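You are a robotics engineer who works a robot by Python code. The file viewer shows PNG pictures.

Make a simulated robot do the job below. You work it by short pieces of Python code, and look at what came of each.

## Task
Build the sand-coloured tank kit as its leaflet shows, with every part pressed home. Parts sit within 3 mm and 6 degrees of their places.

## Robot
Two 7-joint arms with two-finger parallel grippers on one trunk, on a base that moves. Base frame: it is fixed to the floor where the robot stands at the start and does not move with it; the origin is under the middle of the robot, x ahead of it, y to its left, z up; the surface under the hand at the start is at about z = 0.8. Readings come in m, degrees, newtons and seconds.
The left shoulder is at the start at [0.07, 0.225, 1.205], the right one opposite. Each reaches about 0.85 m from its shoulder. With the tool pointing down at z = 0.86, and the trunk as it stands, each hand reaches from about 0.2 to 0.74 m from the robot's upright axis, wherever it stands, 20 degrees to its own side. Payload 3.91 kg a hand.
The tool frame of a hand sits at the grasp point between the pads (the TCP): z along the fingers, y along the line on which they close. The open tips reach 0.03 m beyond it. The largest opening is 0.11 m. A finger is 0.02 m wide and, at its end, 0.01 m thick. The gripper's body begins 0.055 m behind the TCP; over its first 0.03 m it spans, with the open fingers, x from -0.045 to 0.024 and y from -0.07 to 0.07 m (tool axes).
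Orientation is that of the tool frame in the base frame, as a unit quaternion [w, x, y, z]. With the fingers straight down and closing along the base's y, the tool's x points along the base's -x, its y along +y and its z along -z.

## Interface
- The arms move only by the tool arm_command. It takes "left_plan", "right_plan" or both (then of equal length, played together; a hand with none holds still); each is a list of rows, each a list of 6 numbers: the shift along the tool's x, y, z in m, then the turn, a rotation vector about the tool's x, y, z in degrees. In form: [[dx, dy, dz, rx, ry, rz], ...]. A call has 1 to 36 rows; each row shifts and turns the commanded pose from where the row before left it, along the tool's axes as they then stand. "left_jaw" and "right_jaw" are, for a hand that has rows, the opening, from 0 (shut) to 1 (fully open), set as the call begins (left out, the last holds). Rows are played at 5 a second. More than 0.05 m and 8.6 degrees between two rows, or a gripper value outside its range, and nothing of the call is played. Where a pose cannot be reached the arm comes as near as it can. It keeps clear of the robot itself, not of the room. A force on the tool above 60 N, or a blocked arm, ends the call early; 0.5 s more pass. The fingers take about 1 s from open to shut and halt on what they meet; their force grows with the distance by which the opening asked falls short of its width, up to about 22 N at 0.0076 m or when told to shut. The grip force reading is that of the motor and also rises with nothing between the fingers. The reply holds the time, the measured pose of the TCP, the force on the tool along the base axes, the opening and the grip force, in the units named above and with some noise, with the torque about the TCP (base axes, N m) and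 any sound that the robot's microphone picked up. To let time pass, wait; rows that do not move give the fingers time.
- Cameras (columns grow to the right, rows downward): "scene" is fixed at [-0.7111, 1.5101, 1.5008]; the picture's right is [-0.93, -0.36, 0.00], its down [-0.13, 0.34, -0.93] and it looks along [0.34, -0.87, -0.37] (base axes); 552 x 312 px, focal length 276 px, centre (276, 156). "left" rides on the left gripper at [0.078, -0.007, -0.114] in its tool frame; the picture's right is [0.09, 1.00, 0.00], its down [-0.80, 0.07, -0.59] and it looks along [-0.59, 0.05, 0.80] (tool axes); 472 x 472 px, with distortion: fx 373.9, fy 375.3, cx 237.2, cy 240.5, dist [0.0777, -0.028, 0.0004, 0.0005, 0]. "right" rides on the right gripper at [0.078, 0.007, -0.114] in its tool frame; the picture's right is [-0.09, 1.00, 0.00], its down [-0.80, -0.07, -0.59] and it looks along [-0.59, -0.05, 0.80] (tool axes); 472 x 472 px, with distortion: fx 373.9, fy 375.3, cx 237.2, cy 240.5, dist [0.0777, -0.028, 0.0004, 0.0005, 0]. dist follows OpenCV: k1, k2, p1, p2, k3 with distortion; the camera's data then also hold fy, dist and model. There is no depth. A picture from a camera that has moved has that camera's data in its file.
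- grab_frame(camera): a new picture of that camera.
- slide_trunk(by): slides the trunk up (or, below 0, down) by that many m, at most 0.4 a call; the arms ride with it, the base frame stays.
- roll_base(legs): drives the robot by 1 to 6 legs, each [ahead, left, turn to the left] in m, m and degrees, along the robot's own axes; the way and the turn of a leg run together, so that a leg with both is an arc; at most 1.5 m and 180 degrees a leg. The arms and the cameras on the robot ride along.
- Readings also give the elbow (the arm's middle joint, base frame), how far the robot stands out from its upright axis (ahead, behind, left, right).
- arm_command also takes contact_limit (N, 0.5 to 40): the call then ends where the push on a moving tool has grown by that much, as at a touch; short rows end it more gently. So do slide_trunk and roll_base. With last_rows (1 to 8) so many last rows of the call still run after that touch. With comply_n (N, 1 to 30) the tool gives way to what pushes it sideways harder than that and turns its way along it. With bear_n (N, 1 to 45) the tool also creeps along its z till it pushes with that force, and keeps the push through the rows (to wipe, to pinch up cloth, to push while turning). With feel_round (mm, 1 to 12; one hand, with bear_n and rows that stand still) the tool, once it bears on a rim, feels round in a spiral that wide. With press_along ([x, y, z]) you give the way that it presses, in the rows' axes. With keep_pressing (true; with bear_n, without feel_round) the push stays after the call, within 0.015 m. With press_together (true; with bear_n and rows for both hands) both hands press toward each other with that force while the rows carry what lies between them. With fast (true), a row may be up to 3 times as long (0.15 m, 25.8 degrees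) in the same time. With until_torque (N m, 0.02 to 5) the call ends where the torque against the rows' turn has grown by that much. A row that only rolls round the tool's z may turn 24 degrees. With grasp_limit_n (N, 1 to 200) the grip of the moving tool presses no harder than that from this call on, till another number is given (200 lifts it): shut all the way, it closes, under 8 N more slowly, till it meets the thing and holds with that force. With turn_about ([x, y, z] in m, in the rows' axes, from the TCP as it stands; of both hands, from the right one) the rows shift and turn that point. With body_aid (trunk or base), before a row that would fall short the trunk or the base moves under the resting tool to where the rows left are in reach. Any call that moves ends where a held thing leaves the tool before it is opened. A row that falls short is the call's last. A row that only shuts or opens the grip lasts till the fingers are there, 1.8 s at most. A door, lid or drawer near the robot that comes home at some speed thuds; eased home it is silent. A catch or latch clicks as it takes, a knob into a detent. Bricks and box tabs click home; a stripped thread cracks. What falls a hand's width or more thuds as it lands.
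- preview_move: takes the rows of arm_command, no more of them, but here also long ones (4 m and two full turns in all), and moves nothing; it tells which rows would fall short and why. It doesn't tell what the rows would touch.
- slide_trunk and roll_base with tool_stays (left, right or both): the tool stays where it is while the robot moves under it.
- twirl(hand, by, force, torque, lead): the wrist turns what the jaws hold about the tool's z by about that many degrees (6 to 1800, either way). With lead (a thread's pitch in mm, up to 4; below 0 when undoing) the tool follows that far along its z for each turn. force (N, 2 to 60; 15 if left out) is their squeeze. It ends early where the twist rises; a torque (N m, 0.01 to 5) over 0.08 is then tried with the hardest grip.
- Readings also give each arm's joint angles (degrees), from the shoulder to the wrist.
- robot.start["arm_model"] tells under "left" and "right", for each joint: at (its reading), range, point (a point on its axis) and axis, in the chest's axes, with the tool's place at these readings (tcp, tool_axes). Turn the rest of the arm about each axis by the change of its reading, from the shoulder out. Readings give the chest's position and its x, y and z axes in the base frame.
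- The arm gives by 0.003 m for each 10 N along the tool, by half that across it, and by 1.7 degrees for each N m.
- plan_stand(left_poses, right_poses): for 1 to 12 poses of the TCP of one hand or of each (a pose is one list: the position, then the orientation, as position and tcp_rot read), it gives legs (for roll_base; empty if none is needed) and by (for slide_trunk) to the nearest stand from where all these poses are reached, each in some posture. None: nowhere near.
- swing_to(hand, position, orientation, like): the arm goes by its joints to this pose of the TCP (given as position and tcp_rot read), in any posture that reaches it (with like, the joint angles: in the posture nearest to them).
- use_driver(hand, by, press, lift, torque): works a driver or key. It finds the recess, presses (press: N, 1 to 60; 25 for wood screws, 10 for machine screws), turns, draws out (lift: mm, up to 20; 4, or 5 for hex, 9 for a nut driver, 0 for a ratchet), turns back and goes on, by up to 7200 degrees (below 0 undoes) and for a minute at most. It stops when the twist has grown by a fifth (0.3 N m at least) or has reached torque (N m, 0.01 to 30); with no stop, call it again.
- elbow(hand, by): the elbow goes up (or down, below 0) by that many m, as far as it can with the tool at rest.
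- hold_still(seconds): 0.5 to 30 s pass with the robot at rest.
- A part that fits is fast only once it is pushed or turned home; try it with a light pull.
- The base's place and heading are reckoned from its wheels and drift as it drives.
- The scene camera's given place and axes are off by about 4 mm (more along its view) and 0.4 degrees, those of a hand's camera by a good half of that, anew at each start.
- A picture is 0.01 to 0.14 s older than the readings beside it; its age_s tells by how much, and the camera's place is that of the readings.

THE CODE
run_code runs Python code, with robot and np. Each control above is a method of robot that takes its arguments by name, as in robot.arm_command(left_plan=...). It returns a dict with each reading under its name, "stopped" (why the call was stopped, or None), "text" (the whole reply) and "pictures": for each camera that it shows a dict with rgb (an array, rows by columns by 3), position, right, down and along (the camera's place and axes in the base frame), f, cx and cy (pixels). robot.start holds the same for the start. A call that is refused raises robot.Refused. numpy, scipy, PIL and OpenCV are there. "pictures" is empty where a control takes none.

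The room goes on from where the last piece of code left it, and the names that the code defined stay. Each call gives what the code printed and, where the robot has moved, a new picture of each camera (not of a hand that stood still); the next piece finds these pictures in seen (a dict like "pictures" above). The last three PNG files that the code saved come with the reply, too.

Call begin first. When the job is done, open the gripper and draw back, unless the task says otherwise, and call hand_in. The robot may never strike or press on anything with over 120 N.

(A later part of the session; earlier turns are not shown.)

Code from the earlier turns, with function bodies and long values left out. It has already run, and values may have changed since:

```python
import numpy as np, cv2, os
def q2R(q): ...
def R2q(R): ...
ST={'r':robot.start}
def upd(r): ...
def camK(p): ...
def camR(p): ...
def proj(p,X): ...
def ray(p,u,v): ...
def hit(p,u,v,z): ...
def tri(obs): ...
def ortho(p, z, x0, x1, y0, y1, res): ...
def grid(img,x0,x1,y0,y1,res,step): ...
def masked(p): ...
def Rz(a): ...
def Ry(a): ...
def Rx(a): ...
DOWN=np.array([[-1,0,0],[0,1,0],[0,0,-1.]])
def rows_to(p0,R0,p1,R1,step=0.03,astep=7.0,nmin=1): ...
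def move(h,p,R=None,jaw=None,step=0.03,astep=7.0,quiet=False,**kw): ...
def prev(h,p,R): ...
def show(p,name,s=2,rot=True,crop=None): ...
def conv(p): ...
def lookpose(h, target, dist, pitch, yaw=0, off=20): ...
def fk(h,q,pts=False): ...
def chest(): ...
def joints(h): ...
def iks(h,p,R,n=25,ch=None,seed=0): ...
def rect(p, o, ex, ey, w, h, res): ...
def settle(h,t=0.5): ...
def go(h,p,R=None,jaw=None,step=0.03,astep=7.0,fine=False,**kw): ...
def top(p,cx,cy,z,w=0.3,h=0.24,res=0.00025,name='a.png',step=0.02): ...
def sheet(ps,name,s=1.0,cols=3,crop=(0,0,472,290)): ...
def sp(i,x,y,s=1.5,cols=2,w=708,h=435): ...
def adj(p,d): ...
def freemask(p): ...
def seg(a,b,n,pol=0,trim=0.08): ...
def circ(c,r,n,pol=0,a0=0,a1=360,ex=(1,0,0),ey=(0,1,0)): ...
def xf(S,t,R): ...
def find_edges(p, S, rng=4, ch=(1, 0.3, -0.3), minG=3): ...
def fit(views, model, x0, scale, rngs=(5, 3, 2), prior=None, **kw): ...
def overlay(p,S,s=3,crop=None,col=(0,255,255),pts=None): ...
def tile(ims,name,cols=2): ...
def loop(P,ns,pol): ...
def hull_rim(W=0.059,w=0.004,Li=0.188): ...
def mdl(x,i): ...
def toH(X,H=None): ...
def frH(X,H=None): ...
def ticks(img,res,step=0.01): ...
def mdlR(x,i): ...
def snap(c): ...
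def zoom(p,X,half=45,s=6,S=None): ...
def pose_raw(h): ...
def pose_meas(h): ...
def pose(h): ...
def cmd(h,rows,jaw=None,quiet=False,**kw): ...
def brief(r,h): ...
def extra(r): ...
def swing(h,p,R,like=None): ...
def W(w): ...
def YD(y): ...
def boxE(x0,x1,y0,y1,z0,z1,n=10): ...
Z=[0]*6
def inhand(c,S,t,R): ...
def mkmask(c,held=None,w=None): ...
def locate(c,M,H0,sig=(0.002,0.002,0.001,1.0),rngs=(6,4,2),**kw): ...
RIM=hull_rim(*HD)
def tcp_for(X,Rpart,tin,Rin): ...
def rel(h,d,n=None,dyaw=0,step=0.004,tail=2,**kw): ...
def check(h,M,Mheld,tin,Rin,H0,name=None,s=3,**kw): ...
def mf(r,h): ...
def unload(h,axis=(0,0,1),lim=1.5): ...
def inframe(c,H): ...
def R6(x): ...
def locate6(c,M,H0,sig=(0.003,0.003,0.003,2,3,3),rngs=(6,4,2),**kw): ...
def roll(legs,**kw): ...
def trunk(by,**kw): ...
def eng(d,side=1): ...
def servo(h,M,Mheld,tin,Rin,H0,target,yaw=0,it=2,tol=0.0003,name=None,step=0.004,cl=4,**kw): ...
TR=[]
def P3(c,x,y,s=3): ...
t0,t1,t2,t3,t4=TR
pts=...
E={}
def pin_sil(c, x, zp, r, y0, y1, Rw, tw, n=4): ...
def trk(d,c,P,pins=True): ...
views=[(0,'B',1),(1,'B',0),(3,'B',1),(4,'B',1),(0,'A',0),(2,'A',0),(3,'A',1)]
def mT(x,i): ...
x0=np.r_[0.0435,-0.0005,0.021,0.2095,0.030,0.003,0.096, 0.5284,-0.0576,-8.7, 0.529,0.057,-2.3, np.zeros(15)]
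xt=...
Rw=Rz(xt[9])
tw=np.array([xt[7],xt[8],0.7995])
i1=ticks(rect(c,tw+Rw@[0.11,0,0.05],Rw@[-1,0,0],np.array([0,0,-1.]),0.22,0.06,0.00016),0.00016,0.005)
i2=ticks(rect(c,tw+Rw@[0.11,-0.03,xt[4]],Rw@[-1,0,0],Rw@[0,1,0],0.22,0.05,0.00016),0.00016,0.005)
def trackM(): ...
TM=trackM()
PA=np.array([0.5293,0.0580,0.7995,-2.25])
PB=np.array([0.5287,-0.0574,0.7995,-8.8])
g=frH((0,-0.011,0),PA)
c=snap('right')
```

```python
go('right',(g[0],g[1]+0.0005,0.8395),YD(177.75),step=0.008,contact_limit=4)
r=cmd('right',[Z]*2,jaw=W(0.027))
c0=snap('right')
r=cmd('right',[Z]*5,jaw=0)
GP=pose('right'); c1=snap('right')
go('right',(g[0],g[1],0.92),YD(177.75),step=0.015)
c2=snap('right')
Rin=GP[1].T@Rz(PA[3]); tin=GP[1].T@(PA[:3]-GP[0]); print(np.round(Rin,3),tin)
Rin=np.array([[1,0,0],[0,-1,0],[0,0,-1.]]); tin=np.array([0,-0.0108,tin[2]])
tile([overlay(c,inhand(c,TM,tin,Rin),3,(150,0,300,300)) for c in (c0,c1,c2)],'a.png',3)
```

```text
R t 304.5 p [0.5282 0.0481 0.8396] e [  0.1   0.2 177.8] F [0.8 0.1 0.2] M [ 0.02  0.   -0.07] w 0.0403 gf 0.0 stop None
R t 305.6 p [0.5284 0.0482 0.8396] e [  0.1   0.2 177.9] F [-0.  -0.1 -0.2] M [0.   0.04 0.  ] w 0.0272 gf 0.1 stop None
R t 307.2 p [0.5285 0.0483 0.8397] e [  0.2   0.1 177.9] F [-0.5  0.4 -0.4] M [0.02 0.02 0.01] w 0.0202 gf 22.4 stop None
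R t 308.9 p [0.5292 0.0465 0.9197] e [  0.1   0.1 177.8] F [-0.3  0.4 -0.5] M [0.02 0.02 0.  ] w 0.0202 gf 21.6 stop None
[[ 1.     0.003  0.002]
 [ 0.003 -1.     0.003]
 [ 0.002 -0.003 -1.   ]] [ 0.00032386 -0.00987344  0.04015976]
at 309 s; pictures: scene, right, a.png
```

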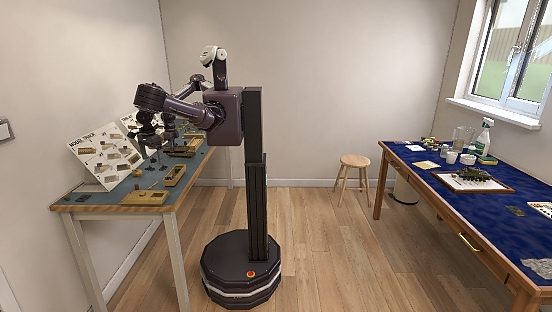

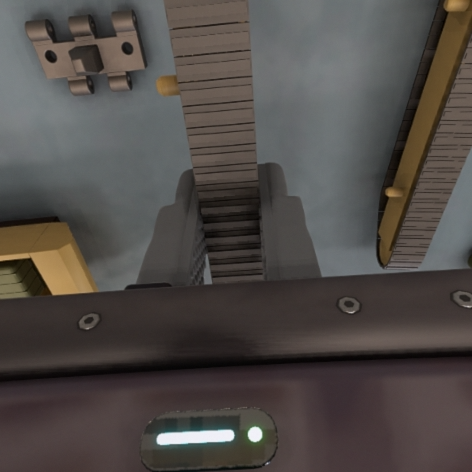

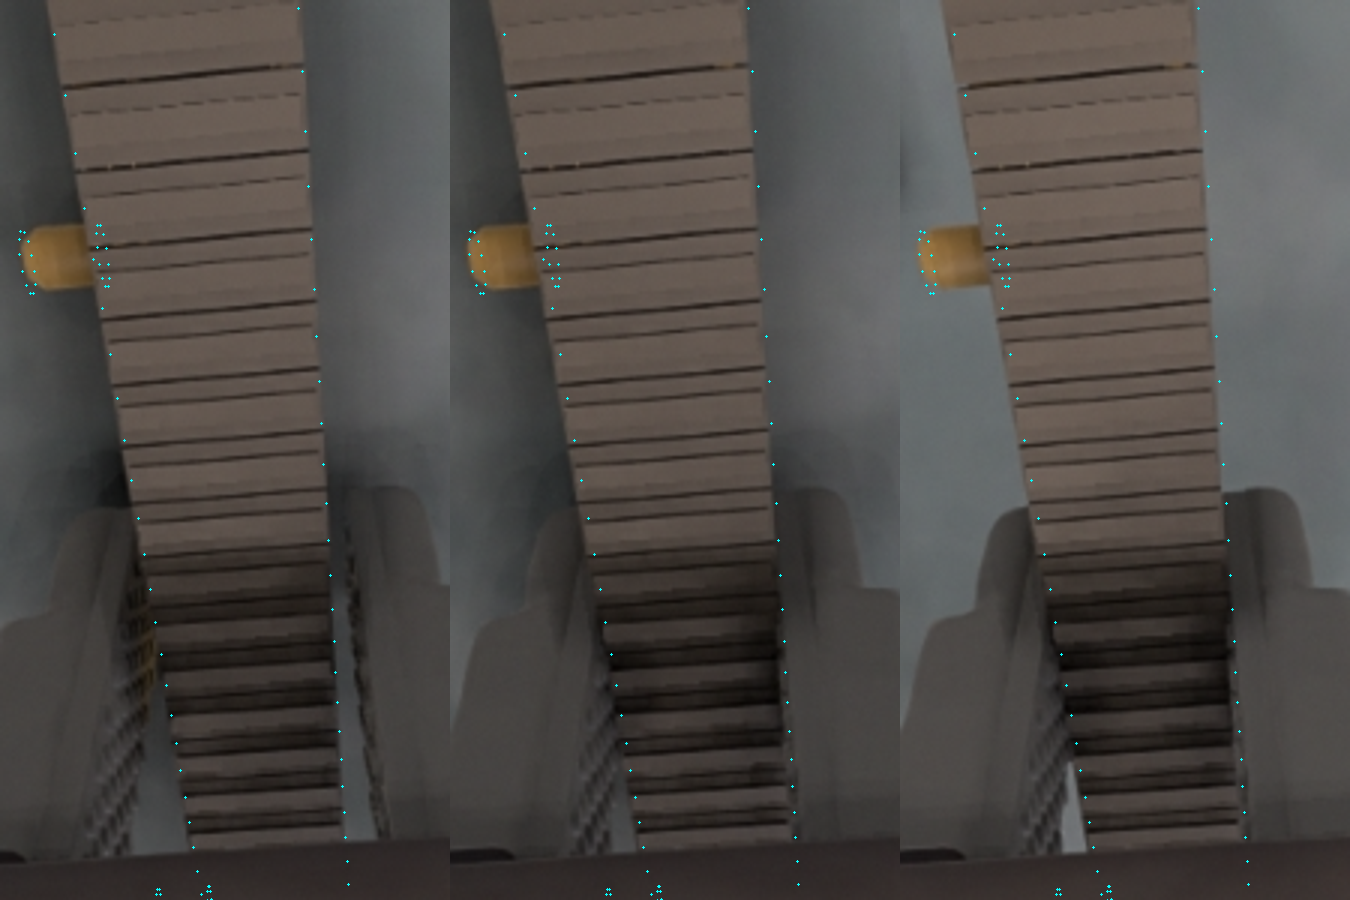

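```python
def trackM():
    S=[seg((-0.092,0,0.0425),(0.092,0,0.0425),36),seg((-0.092,-0.0208,0.0425),(0.092,-0.0208,0.0425),36)]
    for sx in (-1,1):
        S.append(seg((sx*0.1047,-0.0208,0.0315),(sx*0.1047,0,0.0315),8))
        for y in (0,0.0085): S.append(circ((sx*0.048,y,0.030),0.003,12,ex=(1,0,0),ey=(0,0,1)))
    return np.vstack(S)
TM=trackM(); tin=np.array([0.0003,-0.0104,0.0402])
go('left',(0.45,0.58,1.06),YD(-120))
HR=np.array([0.448,0.3672,0.8475,-90.1])
p,R=tcp_for(frH((0.1042,0.029+0.018,0.03),HR),Rz(HR[3]+180),tin,Rin); print(p)
go('right',(0.51,0.16,0.93),YD(225))
go('right',p,R); print(joints('right'))
X,e,H,c=check('right',RIM,TM,tin,Rin,HR,'a.png',sig=(0.004,0.004,0.001,1))
```

```text
L t 310.9 p [0.4559 0.5444 1.0481] e [  -0.     0.1 -119.8] F [ 0.2  0.7 -0.5] M [ 0.01 -0.    0.04] w 0.1095 gf 0.1 stop None
   > left hand out of reach, approached as far as the arm can: row 4 (row 4: joint 3, 5 at its end (1 is at the shoulder); short by 0.011 m and 0.0 degrees)
[0.50521753 0.26259998 0.9177    ]
R t 313.7 p [0.5099 0.1587 0.9296] e [  -0.3    0.1 -135.2] F [-0.5 -0.8 -0.8] M [ 0.01 -0.03 -0.01] w 0.0202 gf 21.8 stop None
R t 315.7 p [0.5052 0.2643 0.9167] e [ -0.3  -0.  -90. ] F [0.3 0.2 0.3] M [ 0.   -0.04 -0.05] w 0.0202 gf 22.1 stop None
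[ 112.3    4.5 -117.4  103.5  -60.4   16.1  -82. ]
n 51 med res 0.05
located [  0.4487   0.3672   0.8461 -90.1326]
part in frame [102.78  46.86  30.04] [   0.36    0.05 -179.84]
at 316 s; pictures: scene, right, left, a.png
```

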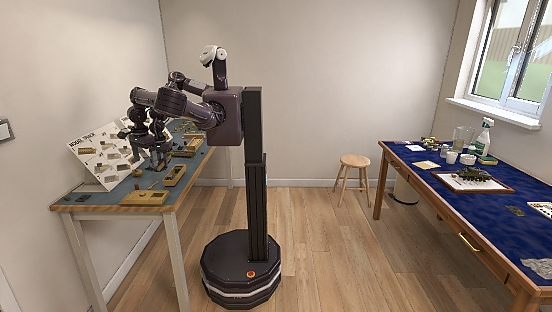

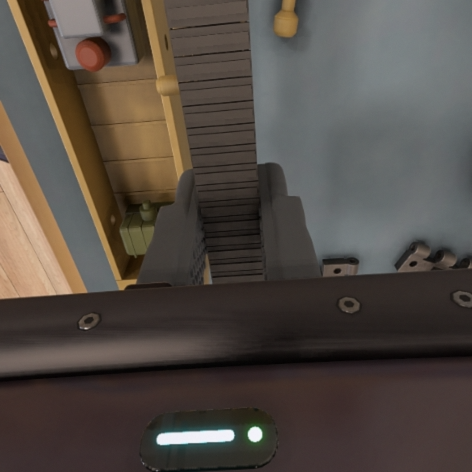

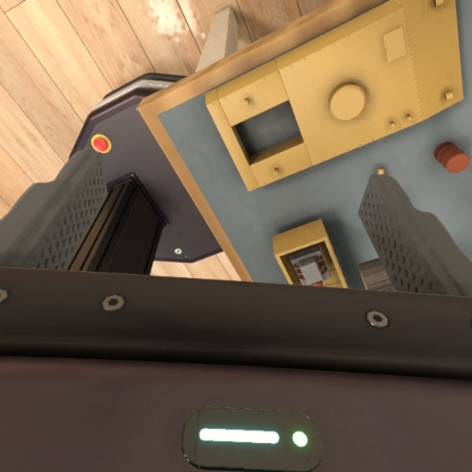

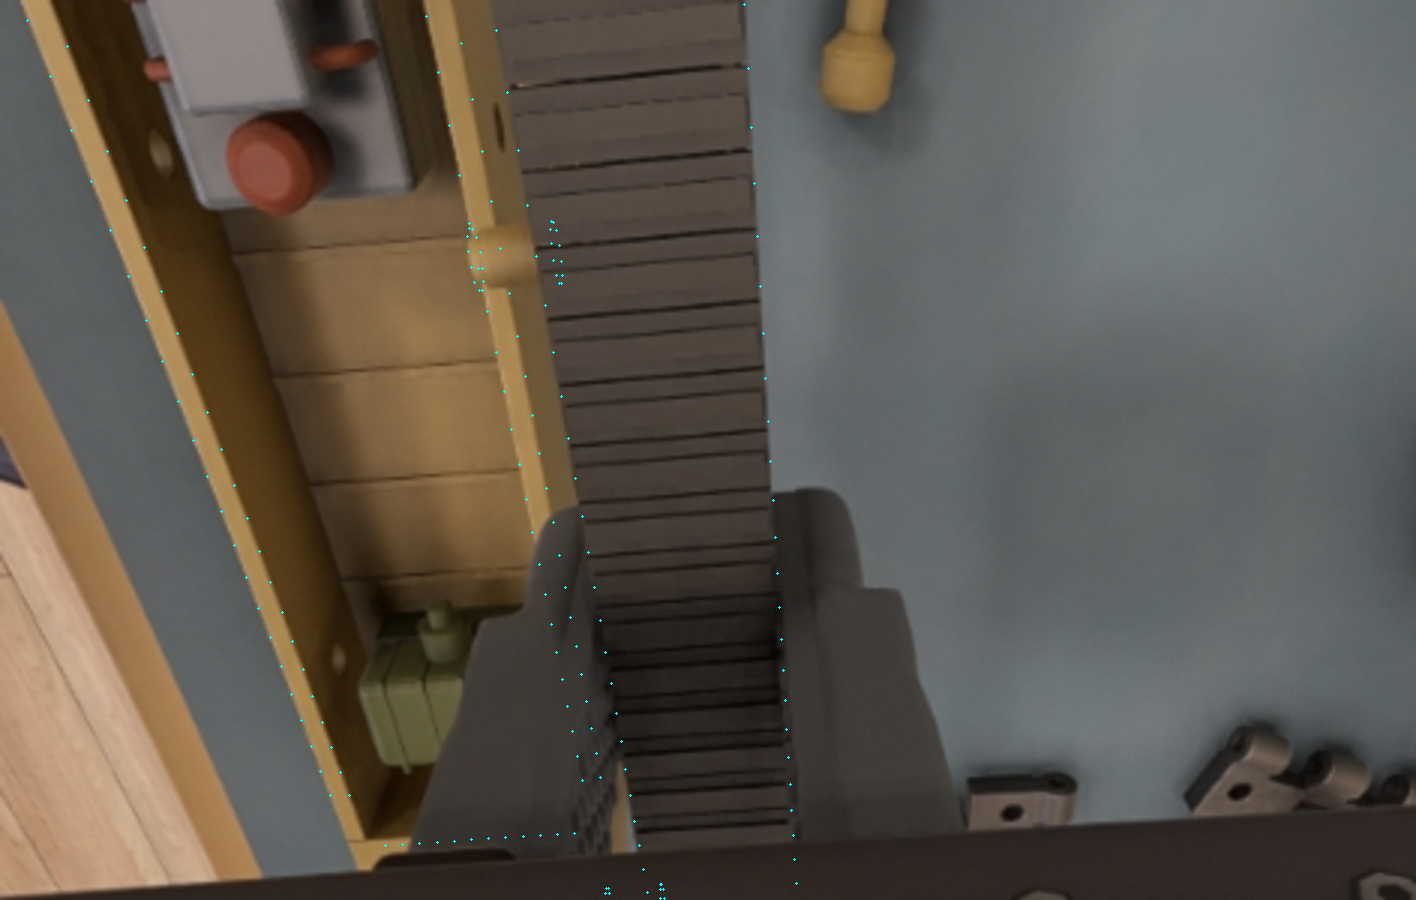

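```python
HOLES=np.vstack([circ((x_,y_,-0.0165),0.0034,16,ex=(1,0,0),ey=(0,0,1)) for x_ in (0.0562,0.1524) for y_ in (0.029,-0.025)])
rel('right',(0,-0.001,-0.07),dyaw=-0.15,step=0.008,contact_limit=3)
r=rel('right',(0,0,-0.012),step=0.001,contact_limit=2.5)
X,e,H,c=check('right',RIM,TM,tin,Rin,HR,sig=(0.002,0.001,0.001,1))
overlay(c,np.vstack([xf(np.vstack([RIM,HOLES]),H[:3],Rz(H[3])),inhand(c,TM,tin,Rin)]),5,(0,0,280,220)).save('a.png')
```

```text
R t 319.1 p [0.5054 0.2626 0.8471] e [ -0.3  -0.1 -90.1] F [ 0.6  0.7 -0.2] M [-0.01 -0.01  0.01] w 0.0202 gf 22.0 stop None
R t 321.7 p [0.506  0.2633 0.8401] e [ -0.3  -0.2 -90.1] F [-0.4  0.5 -0.6] M [-0.01  0.01  0.  ] w 0.0202 gf 22.0 stop stopped in row 11 (right hand): the force on the tool changed by as much as was asked; the commanded pose now lies on the row's line, as far along as the tool got
   > stopped in row 11 (right hand): the force on the tool changed by as much as was asked; the commanded pose now lies on the row's line, as far along as the tool got
n 27 med res 0.16
located [  0.4491   0.3672   0.847  -90.2357]
part in frame [103.89  46.97 -47.22] [   0.29    0.19 -179.85]
at 322 s; pictures: scene, right, a.png
```

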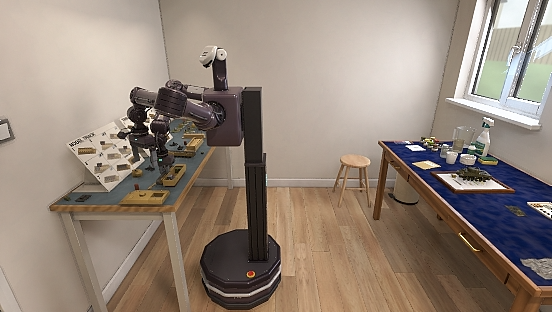

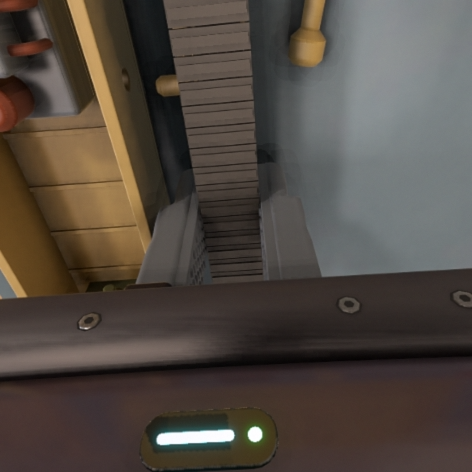

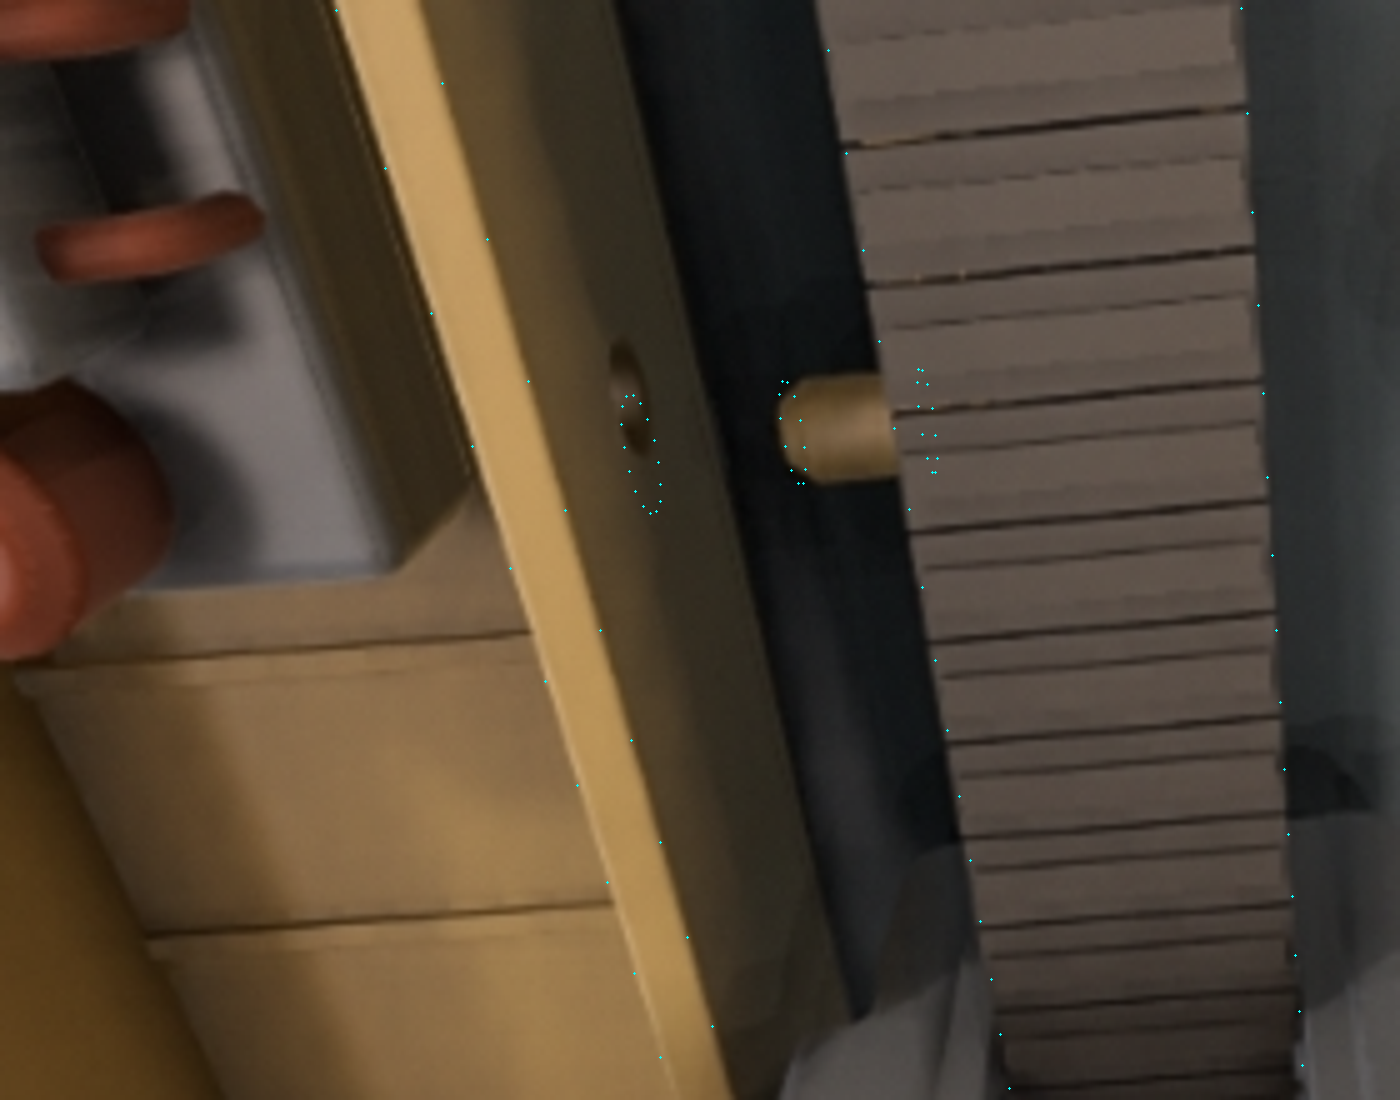

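```python
def hole(x_,y_): return circ((x_,y_,-0.0165),0.0034,20,0,ex=(1,0,0),ey=(0,0,1))
HR=H.copy(); HR[1]+=0.0033
MF=np.vstack([RIM,hole(0.0562,0.029)])
rel('right',(0,0,0.002)); rel('right',(0,0.003,0),dyaw=-0.1)
r=rel('right',(0,0,-0.004),step=0.001,contact_limit=2.5)
X,e,H,c=check('right',MF,TM,tin,Rin,HR,sig=(0.002,0.002,0.001,1),rngs=(3,2,2))
overlay(c,np.vstack([xf(MF,H[:3],Rz(H[3])),inhand(c,TM,tin,Rin)]),8,(80,30,250,150)).save('a.png')
```

```text
R t 322.4 p [0.5061 0.2608 0.8423] e [ -0.2  -0.2 -90.1] F [-0.5  0.4 -0.4] M [-0.01 -0.01 -0.03] w 0.0202 gf 22.1 stop None
R t 323.1 p [0.5058 0.2638 0.8419] e [ -0.3  -0.2 -90.1] F [-1.   0.4 -1.4] M [-0.02  0.03  0.01] w 0.0202 gf 22.3 stop None
R t 324.3 p [0.5056 0.265  0.8405] e [ -0.3  -0.1 -90.1] F [ 0.7 -0.7  0.4] M [-0.02  0.03 -0.02] w 0.0202 gf 22.2 stop stopped in row 3 (right hand): the force on the tool changed by as much as was asked; the commanded pose now lies on the row's line, as far along as the tool got
   > stopped in row 3 (right hand): the force on the tool changed by as much as was asked; the commanded pose now lies on the row's line, as far along as the tool got
n 40 med res 0.17
located [  0.4489   0.3713   0.8475 -90.2525]
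part in frame [106.56  46.6  -47.51] [   0.36    0.24 -179.85]
at 324 s; pictures: scene, a.png
```

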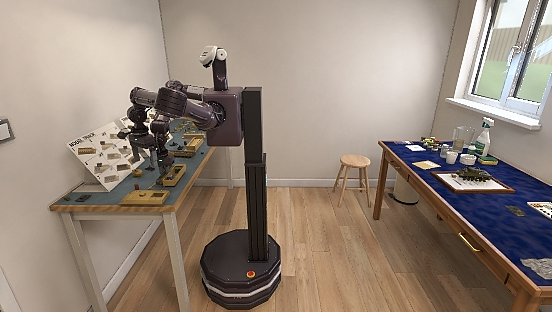

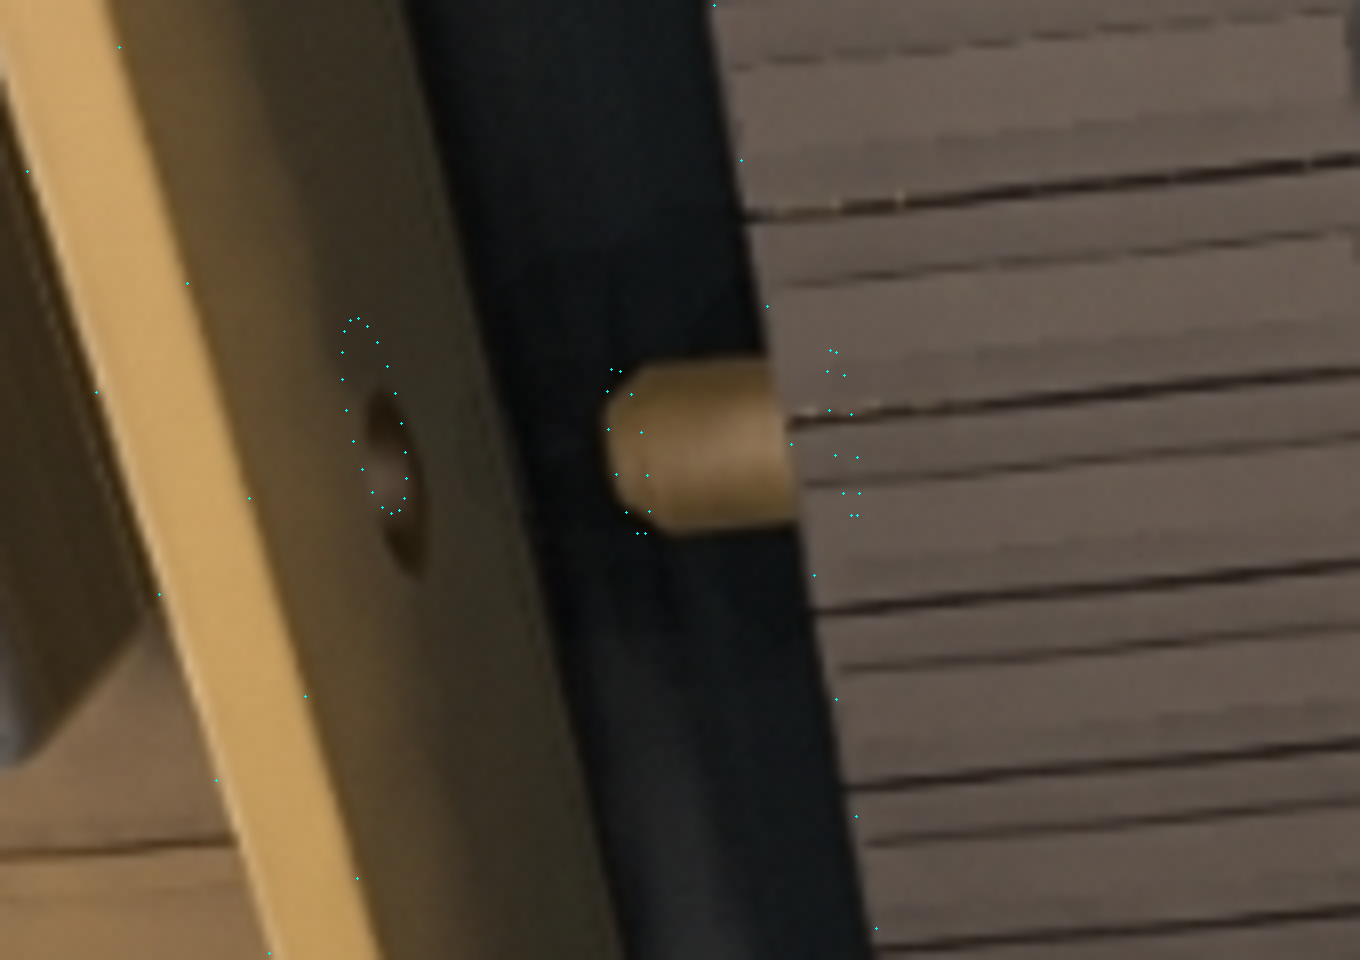

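```python
def PC(x,y,s,crop): return ((x+.5)/s-.5+crop[0],(y+.5)/s-.5+crop[1])
def inpart(c,tin,Rin):
    q=dict(c); Rp=c['tR']@Rin; o=c['tp']+c['tR']@tin; q['position']=Rp.T@(c['position']-o)
    for k in ('right','down','along'): q[k]=Rp.T@c[k]
    return q
q=inpart(c,tin,Rin)
for z in (0.030,0.031):
    print('hole',np.round(hit(q,*PC(396,483,8,(80,30)),z)*1000,2),'pin',np.round(hit(q,*PC(680,447,8,(80,30)),z)*1000,2),np.round(hit(q,*PC(604,450,8,(80,30)),z)*1000,2))
```

```text
hole [47.59 17.83 30.  ] pin [48.04  6.45 30.  ] [48.16  9.43 30.  ]
hole [47.84 17.53 31.  ] pin [48.28  6.25 31.  ] [48.4  9.2 31. ]
at 324 s; pictures: none, as the robot has not moved
```

```python
rel('right',(0,-0.0004,0))
r=cmd('right',[Z]*3,jaw=W(0.0245))
rel('right',(0,0,0.05),step=0.008)
HR=np.array([0.4487,0.3688,0.8475,-90.2])
V=[]
for yaw,pitch,dist,tg in ((270,-18,0.24,(0.485,0.29,0.83)),(270,12,0.24,(0.485,0.29,0.83)),(180,-8,0.25,(0.48,0.265,0.83)),(90,12,0.24,(0.485,0.24,0.83))):
    p,R=lookpose('right',tg,dist,pitch,yaw,off=20); print(p)
    r=go('right',p,R,jaw=1)
    c=snap('right'); mkmask(c); c['H']=locate(c,RIM,HR,rngs=(5,3,2)); V.append(c)
tile([overlay(c,xf(np.vstack([RIM,HOLES]),c['H'][:3],Rz(c['H'][3])),1.5) for c in V],'a.png')
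```

```text
R t 325.0 p [0.5058 0.2649 0.8404] e [ -0.3  -0.2 -90.1] F [ 0.1  0.9 -1.6] M [0.02 0.02 0.01] w 0.0202 gf 22.6 stop None
R t 326.2 p [0.5056 0.2647 0.84  ] e [ -0.3  -0.2 -90.4] F [-0.2  0.4  0.7] M [-0.   -0.01  0.  ] w 0.0244 gf 0.0 stop None
R t 328.1 p [0.5059 0.265  0.8903] e [ -0.4  -0.2 -90.5] F [ 0.7 -0.5 -0.1] M [ 0.04 -0.04 -0.01] w 0.0244 gf 0.1 stop None
[0.478      0.25942141 0.93733003]
R t 329.4 p [0.4776 0.2593 0.9376] e [  0.1  18.  -89.8] F [-0.7 -1.1 -0.1] M [0.02 0.02 0.  ] w 0.1098 gf 0.0 stop None
n 99 med res 0.05
located [  0.4485   0.3688   0.8471 -90.2292]
[0.478      0.31718318 0.93823983]
R t 331.1 p [0.4779 0.3172 0.9383] e [  0.1 -11.9 -90. ] F [-0.5  0.3  0.1] M [-0.02 -0.03 -0.01] w 0.1098 gf 0.1 stop None
n 120 med res 0.05
located [  0.4483   0.3703   0.8469 -90.0865]
[0.47060275 0.272      0.95079084]
R t 334.4 p [0.4701 0.2719 0.9498] e [   0.1    7.8 -179.9] F [ 0.1 -0.  -0.2] M [0.03 0.02 0.01] w 0.1098 gf 0.0 stop None
n 109 med res 0.05
located [  0.4481   0.3696   0.8472 -90.1806]
[0.492      0.21281682 0.93823983]
R t 337.7 p [0.4919 0.2126 0.9374] e [ -0.2 -12.   89.9] F [ 0.3 -0.1 -0.3] M [ 0.05 -0.02  0.  ] w 0.1098 gf 0.0 stop None
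n 119 med res 0.08
located [  0.4501   0.3691   0.847  -90.1272]
at 338 s; pictures: scene, right, a.png
```

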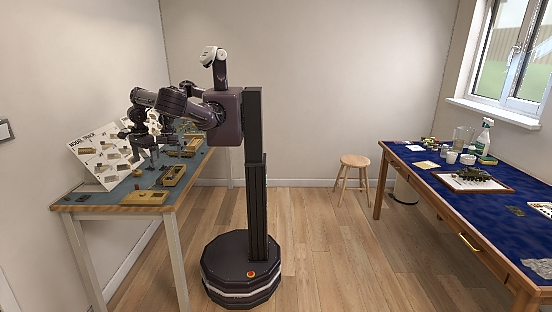

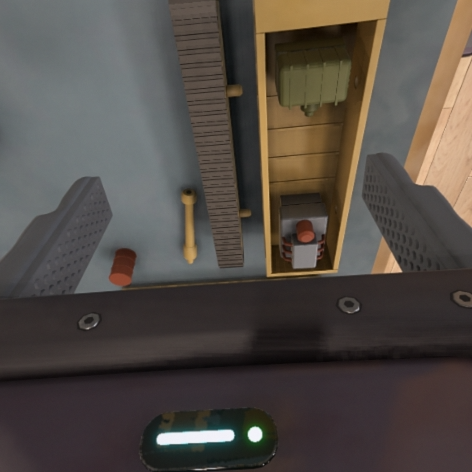

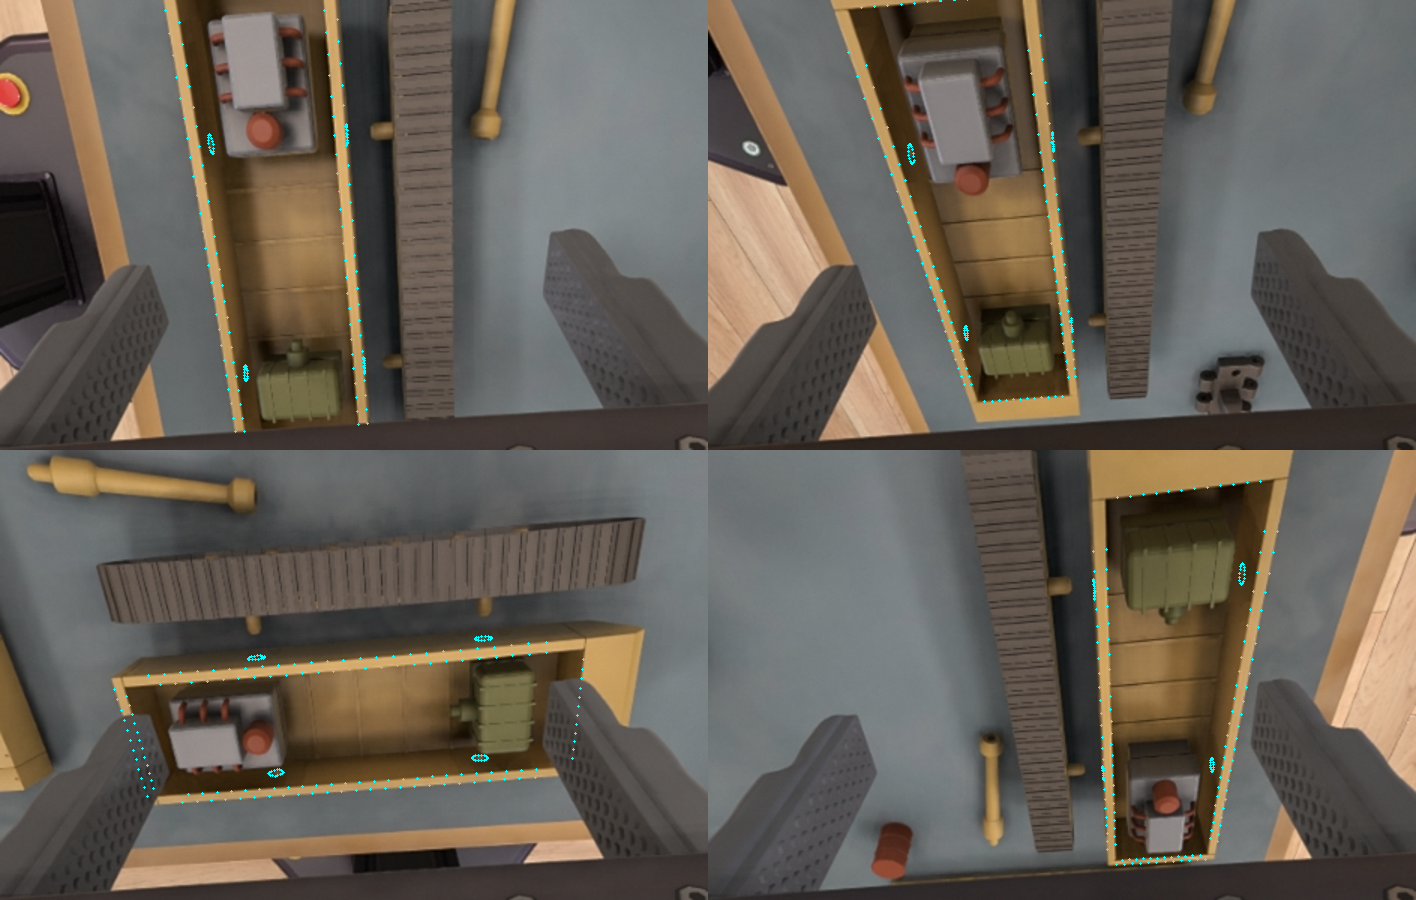

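```python
VH=[inframe(c,c['H']) for c in V]
I3=np.eye(3); O3=np.zeros(3)
def mp(x,i):
    c=VH[i+1]
    return c,np.vstack([pin_sil(c,x[0],x[1],x[4],0.0398,0.0445,I3,O3,5),pin_sil(c,x[2],x[3],x[4],0.0398,0.0445,I3,O3,5)])*[1,1,1,1,1,1,0]
xp=fit(3,mp,[0.0562,-0.0175,0.1524,-0.0175,0.003],[0.001]*5,(3,2,1.5),ch=(1,0,-1))
print(np.round(xp*1000,2))
tile([zoom(mp(xp,i)[0],(x_,0.036,-0.017),28,8,np.vstack([mp(xp,i)[1],HOLES])) for x_ in (0.056,0.152) for i in range(3)],'a.png',3)
```

```text
n 60 med res 0.19
[ 56.89 -19.63 153.25 -19.58   2.89]
at 338 s; pictures: a.png
```

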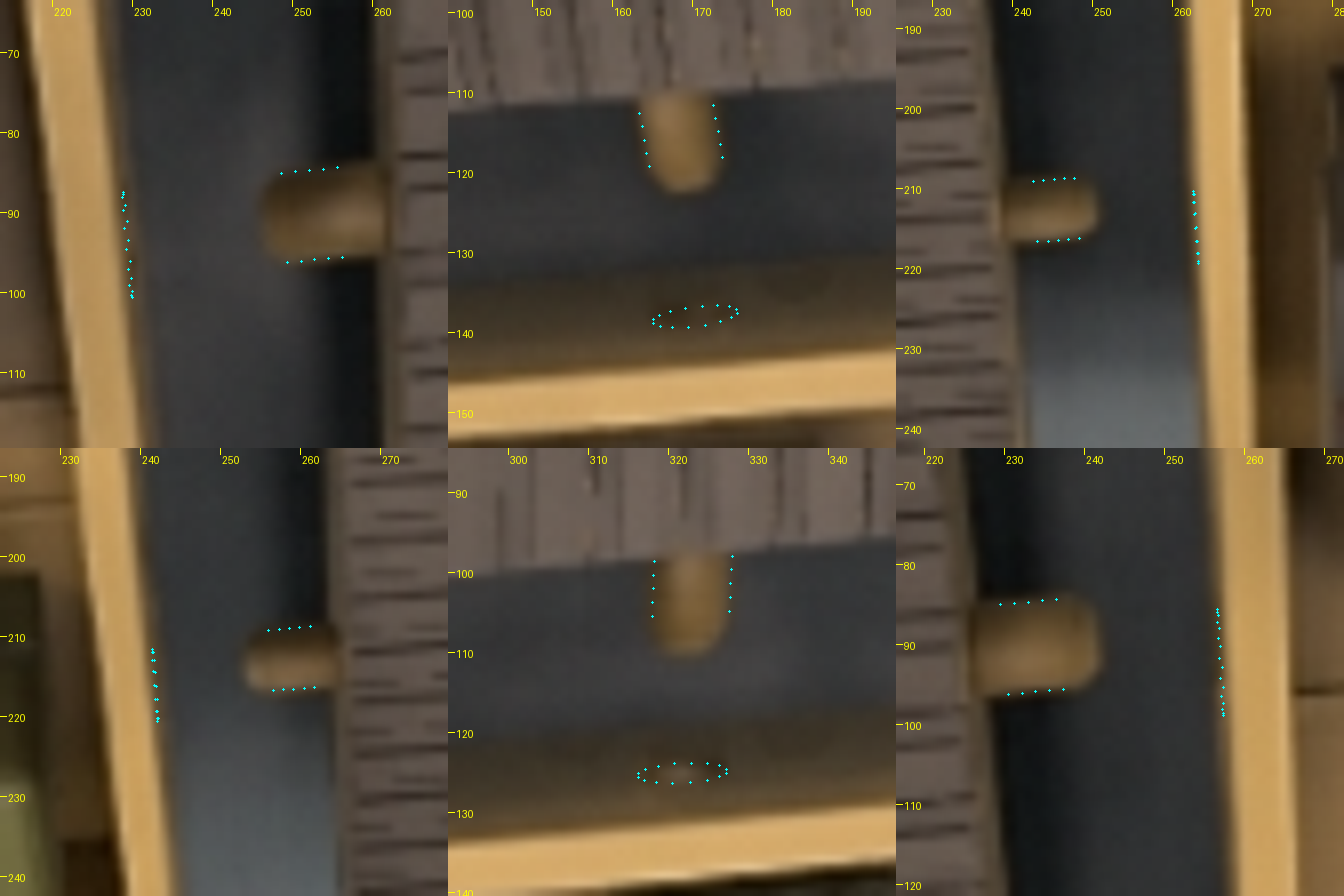

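```python
print(joints('left'),joints('right'))
tipL=frH((0.030,0,0.012),HR)
for yaw,pitch in ((-90,45),(-270,-45),(-90,35),(-270,-35)):
    R=Rz(yaw)@Ry(-pitch)@DOWN; p=tipL-R@[0,0,0.03]+[0,0,0.01]
    print(yaw,pitch,np.round(p,3))
    for o in iks('left',p,R,8): print('  ',round(o[0]),np.round(o[1]),np.round(o[2],2))
p=frH((0.106,0.082,-0.015),HR)
for o in iks('right',p,YD(180),6): print('R',round(o[0]),np.round(o[1]),np.round(o[2],2))
```

```text
[ 161.9   66.1 -146.5  131.4  -84.3   25.6   23.2] [ 100.5   30.5 -102.4  118.2  -67.5    4.6   88.5]
-90 45 [0.449 0.36  0.891]
   17 [ 44.  74. -66. 127. -48.  11.  44.] [0.25 0.75 1.14]
   12 [-54. 124.  16. 128.  -6.  17.  59.] [0.33 0.71 1.29]
-270 -45 [0.449 0.36  0.891]
   17 [  52.   75.  -75.  127.  -45.   12. -135.] [0.25 0.75 1.15]
   12 [ -54.  125.   15.  128.   -5.   17. -121.] [0.33 0.7  1.29]
   0 [114. -19. 147. 123.  83.  -2. -93.] [0.45 0.37 1.3 ]
-90 35 [0.449 0.356 0.894]
   15 [ 62.  70. -80. 129. -54.   3.  53.] [0.28 0.74 1.15]
   13 [-53. 128.  23. 131. -17.  10.  65.] [0.34 0.69 1.3 ]
-270 -35 [0.449 0.356 0.894]
   15 [  72.   71.  -90.  129.  -51.    4. -126.] [0.29 0.74 1.17]
   13 [ -53.  128.   23.  131.  -16.   10. -114.] [0.34 0.69 1.3 ]
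R 21 [  95.    4. -117.   91.  -63.    5.   -3.] [0.48 0.01 1.22]
at 338 s; pictures: none, as the robot has not moved
```

```python
go('right',(0.50,0.12,0.96),YD(150),jaw=W(0.04))
go('left',(0.46,0.47,1.0),YD(-190),jaw=0)
RL=Rz(-270)@Ry(45)@DOWN
go('left',(0.45,0.42,0.96),Rz(-270)@Ry(20)@DOWN)
HL=np.array([0.448,0.3675,0.849,-90.2])
tip=frH((0.035,0,0.0163+0.02),HL)
go('left',tip-RL@[0,0,0.03],RL); print(joints('left'))
c=snap('left'); mkmask(c); H=locate(c,RIM,HL,sig=(0.003,0.003,0.001,1)); print('tip',toH(c['tp']+c['tR']@[0,0,0.03],H))
overlay(c,xf(np.vstack([RIM,HOLES]),H[:3],Rz(H[3])),3).save('a.png')
```

```text
R t 340.1 p [0.501  0.1195 0.9604] e [  0.   -0.2 149.9] F [-0.  -0.6 -0.3] M [ 0.01 -0.01  0.  ] w 0.04 gf 0.1 stop None
L t 342.7 p [0.459  0.4694 0.9999] e [ -0.   -0.  169.9] F [-0.4 -0.4 -0.7] M [ 0.01 -0.03  0.  ] w 0.0 gf 17.7 stop None
L t 345.8 p [0.4504 0.4195 0.96  ] e [ 0.2 20.2 90.3] F [-0.1  0.   1. ] M [-0.01 -0.01 -0.02] w 0.0 gf 17.1 stop None
L t 347.1 p [0.4481 0.3543 0.9053] e [-0.1 44.9 89.8] F [ 0.2 -0.7  0.1] M [ 0.    0.01 -0.01] w 0.0 gf 17.6 stop None
[  98.8   73.4 -124.3  129.9  -32.8   13.8 -127.8]
n 72 med res 0.07
located [  0.4472   0.3675   0.8494 -90.0022]
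tip [0.03383015 0.00054804 0.03492823]
at 347 s; pictures: scene, right, left, a.png
```

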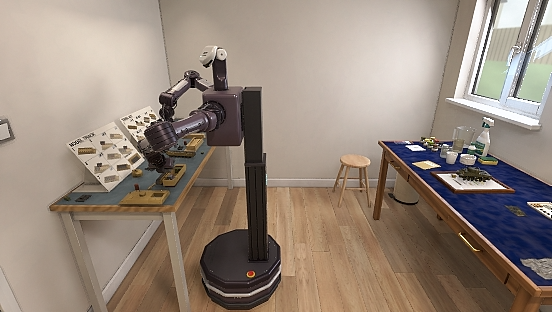

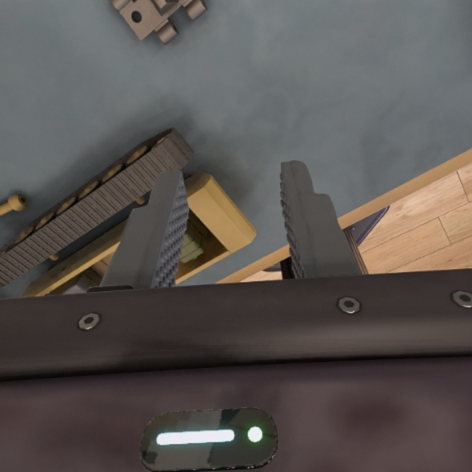

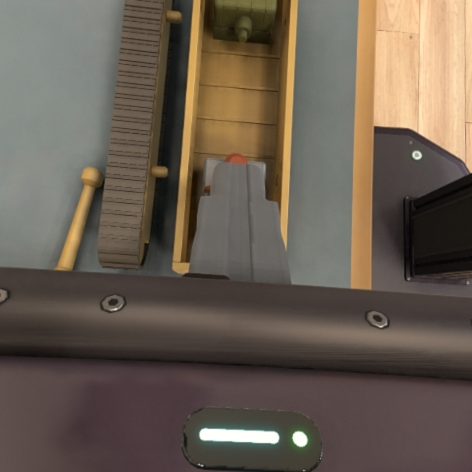

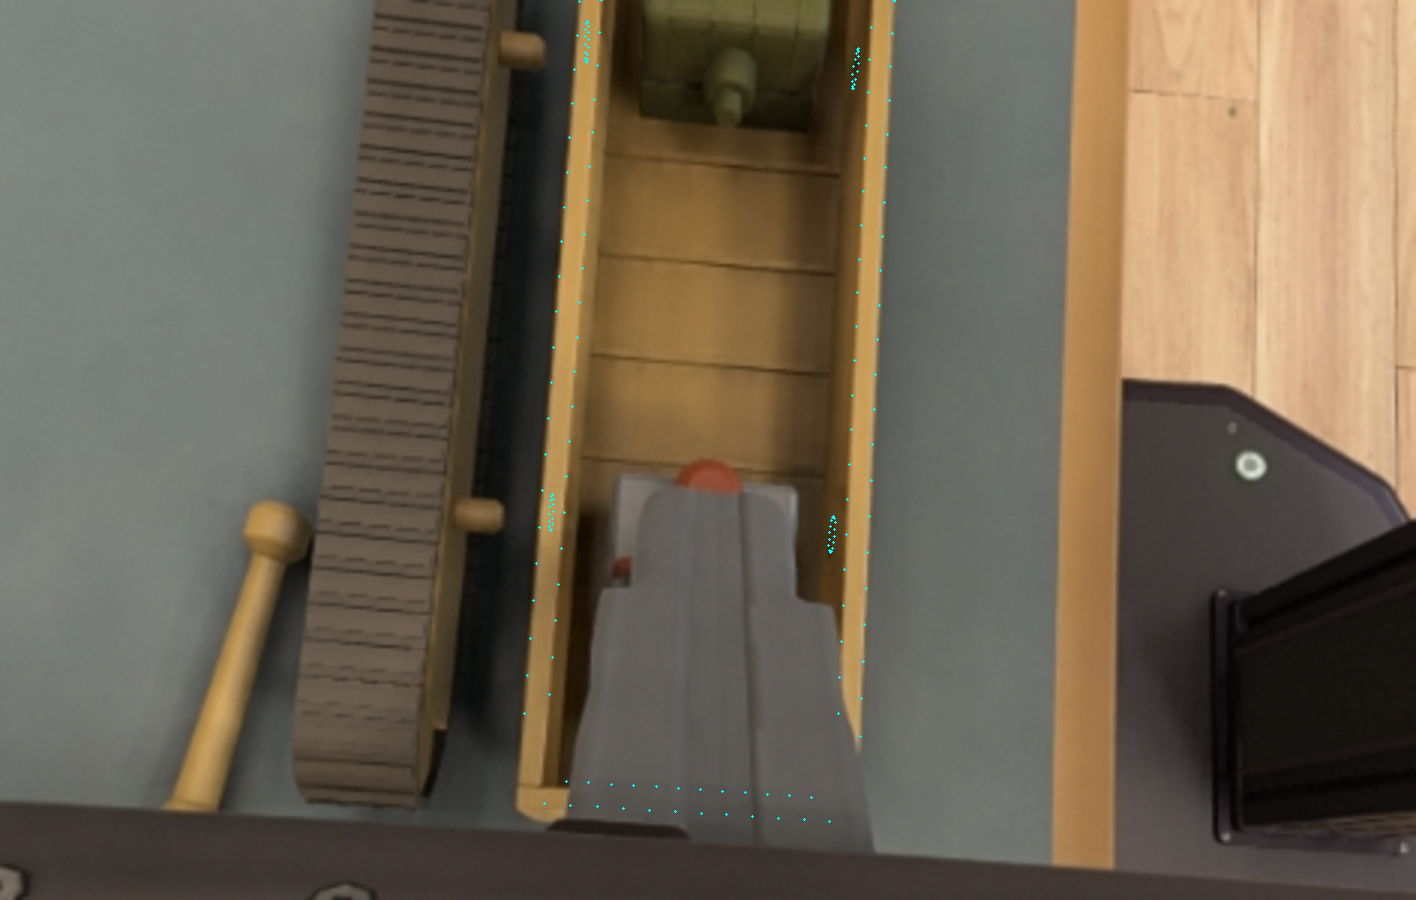

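```python
rel('left',(0,-0.001,-0.013),contact_limit=3)
r=rel('left',(0,0,-0.012),step=0.001,contact_limit=3)
dn=[float(x) for x in pose('left')[1].T@[0,0,-1]]
r=cmd('left',[Z]*12,bear_n=20,press_along=dn,keep_pressing=True)
pR=frH((0.108,0.068+0.010+0.004,0),HR); pR[2]=0.7993+0.03+0.0025; print(pR)
go('right',(pR[0],0.20,0.93),YD(179.8))
prev('right',(pR[0],pR[1],0.9),YD(179.8))
go('right',(pR[0],pR[1],0.90),YD(179.8),step=0.015,contact_limit=5)
brief(ST['r'],'left')
cl=snap('left'); cr=snap('right'); sheet([cl,cr],'a.png',1.5,2)
```

```text
L t 348.7 p [0.4482 0.3532 0.8929] e [-0.1 44.8 89.8] F [-0.2 -0.2  0.5] M [-0.02  0.02  0.02] w 0.0 gf 17.0 stop None
L t 351.2 p [0.4466 0.3536 0.8872] e [-0.  44.8 89.9] F [ 0.3 -0.4 -0.1] M [-0.02  0.03  0.01] w 0.0 gf 18.1 stop stopped in row 10 (left hand): the force on the tool changed by as much as was asked; the commanded pose now lies on the row's line, as far along as the tool got
   > stopped in row 10 (left hand): the force on the tool changed by as much as was asked; the commanded pose now lies on the row's line, as far along as the tool got
L t 353.7 p [0.4487 0.3523 0.8858] e [-0.8 45.9 89.1] F [-0.1  0.3 19.8] M [-0.29  0.02  0.02] w 0.0 gf 17.6 stop None
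[0.53032251 0.26051442 0.8318    ]
R t 355.5 p [0.5305 0.2006 0.9297] e [  0.    0.1 179.8] F [-0.1 -0.5 -0.5] M [ 0.   -0.02  0.  ] w 0.04 gf 0.0 stop None
every row is in reach
R t 358.7 p [0.5307 0.2624 0.9017] e [  0.    0.1 179.7] F [-1.   0.1 -0.7] M [0.01 0.02 0.  ] w 0.04 gf 0.3 stop None
L t 358.7 p [0.4487 0.3523 0.8858] e [-0.8 45.9 89.1] F [ 1.3 -0.2 20.3] M [-0.29 -0.01 -0.02] w 0.0 gf 17.3 stop None
at 359 s; pictures: scene, right, left, a.png
```

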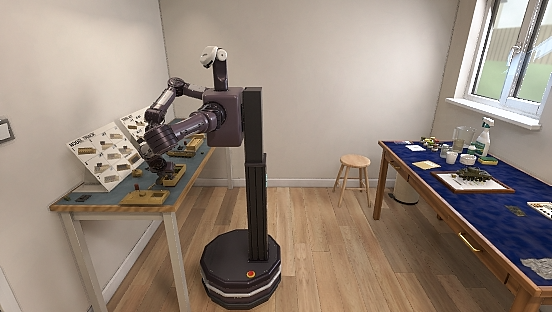

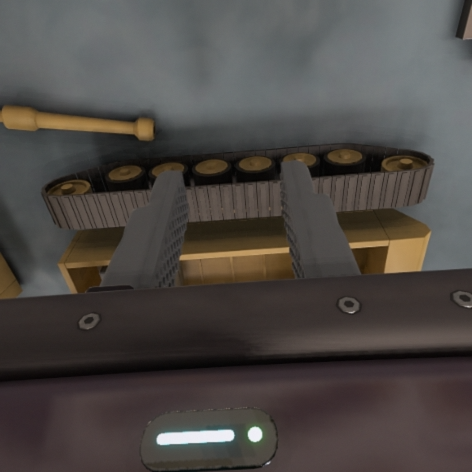

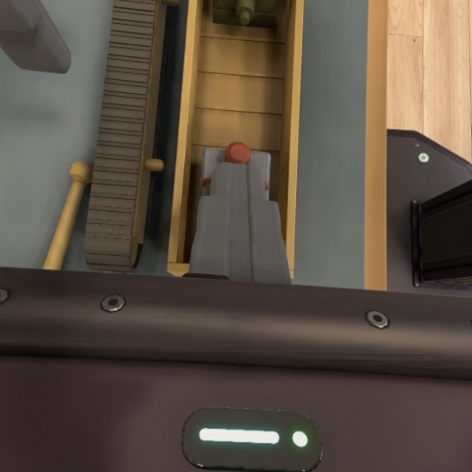

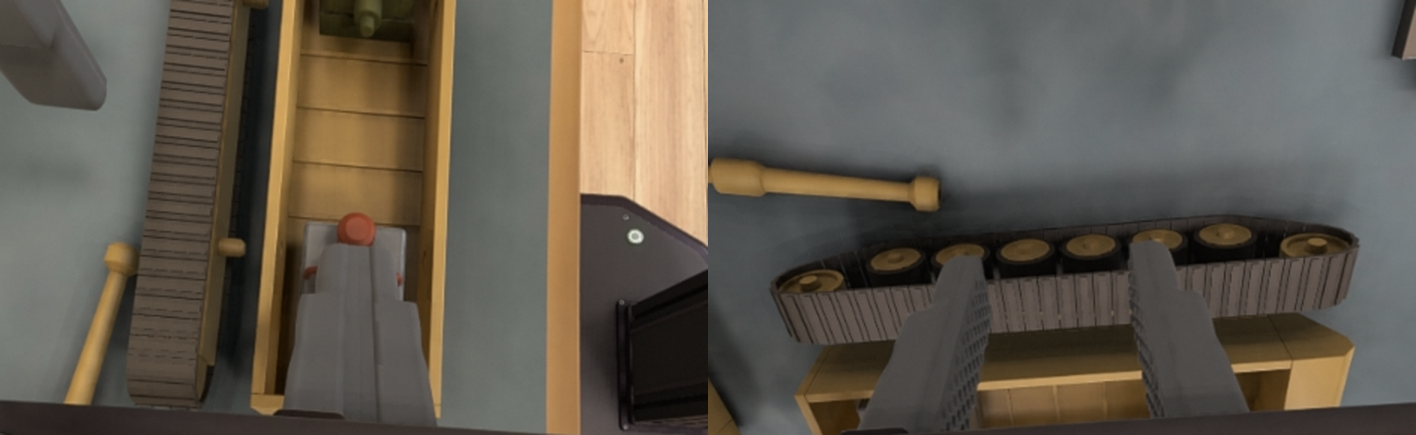

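```python
prev('right',pR,YD(179.8))
r=go('right',pR,YD(179.8),step=0.005,contact_limit=3)
cl=snap('left'); cr=snap('right')
if not r['stopped']:
    r=rel('right',(-0.016,0,0),step=0.001,contact_limit=2.5)
brief(ST['r'],'left')
cl2=snap('left'); cr2=snap('right'); sheet([cl,cr,cl2,cr2],'a.png',1.5,2)
```

```text
every row is in reach
R t 362.2 p [0.53   0.2598 0.832 ] e [  0.1  -0.2 179.8] F [-0.8 -0.7  0.3] M [0.   0.01 0.03] w 0.04 gf 0.1 stop None
R t 365.9 p [0.5183 0.2589 0.8304] e [  0.1  -0.4 179.8] F [-0.3 -0.6 -0.6] M [ 0.    0.   -0.01] w 0.04 gf 0.0 stop stopped in row 16 (right hand): the force on the tool changed by as much as was asked; the commanded pose now lies on the row's line, as far along as the tool got
   > stopped in row 16 (right hand): the force on the tool changed by as much as was asked; the commanded pose now lies on the row's line, as far along as the tool got
L t 365.9 p [0.4487 0.3523 0.8858] e [-0.8 45.9 89.1] F [-0.6  0.1 20. ] M [-0.24 -0.06 -0.01] w 0.0 gf 17.6 stop stopped in row 16 (right hand): the force on the tool changed by as much as was asked; the commanded pose now lies on the row's line, as far along as the tool got
at 366 s; pictures: scene, right, a.png
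```

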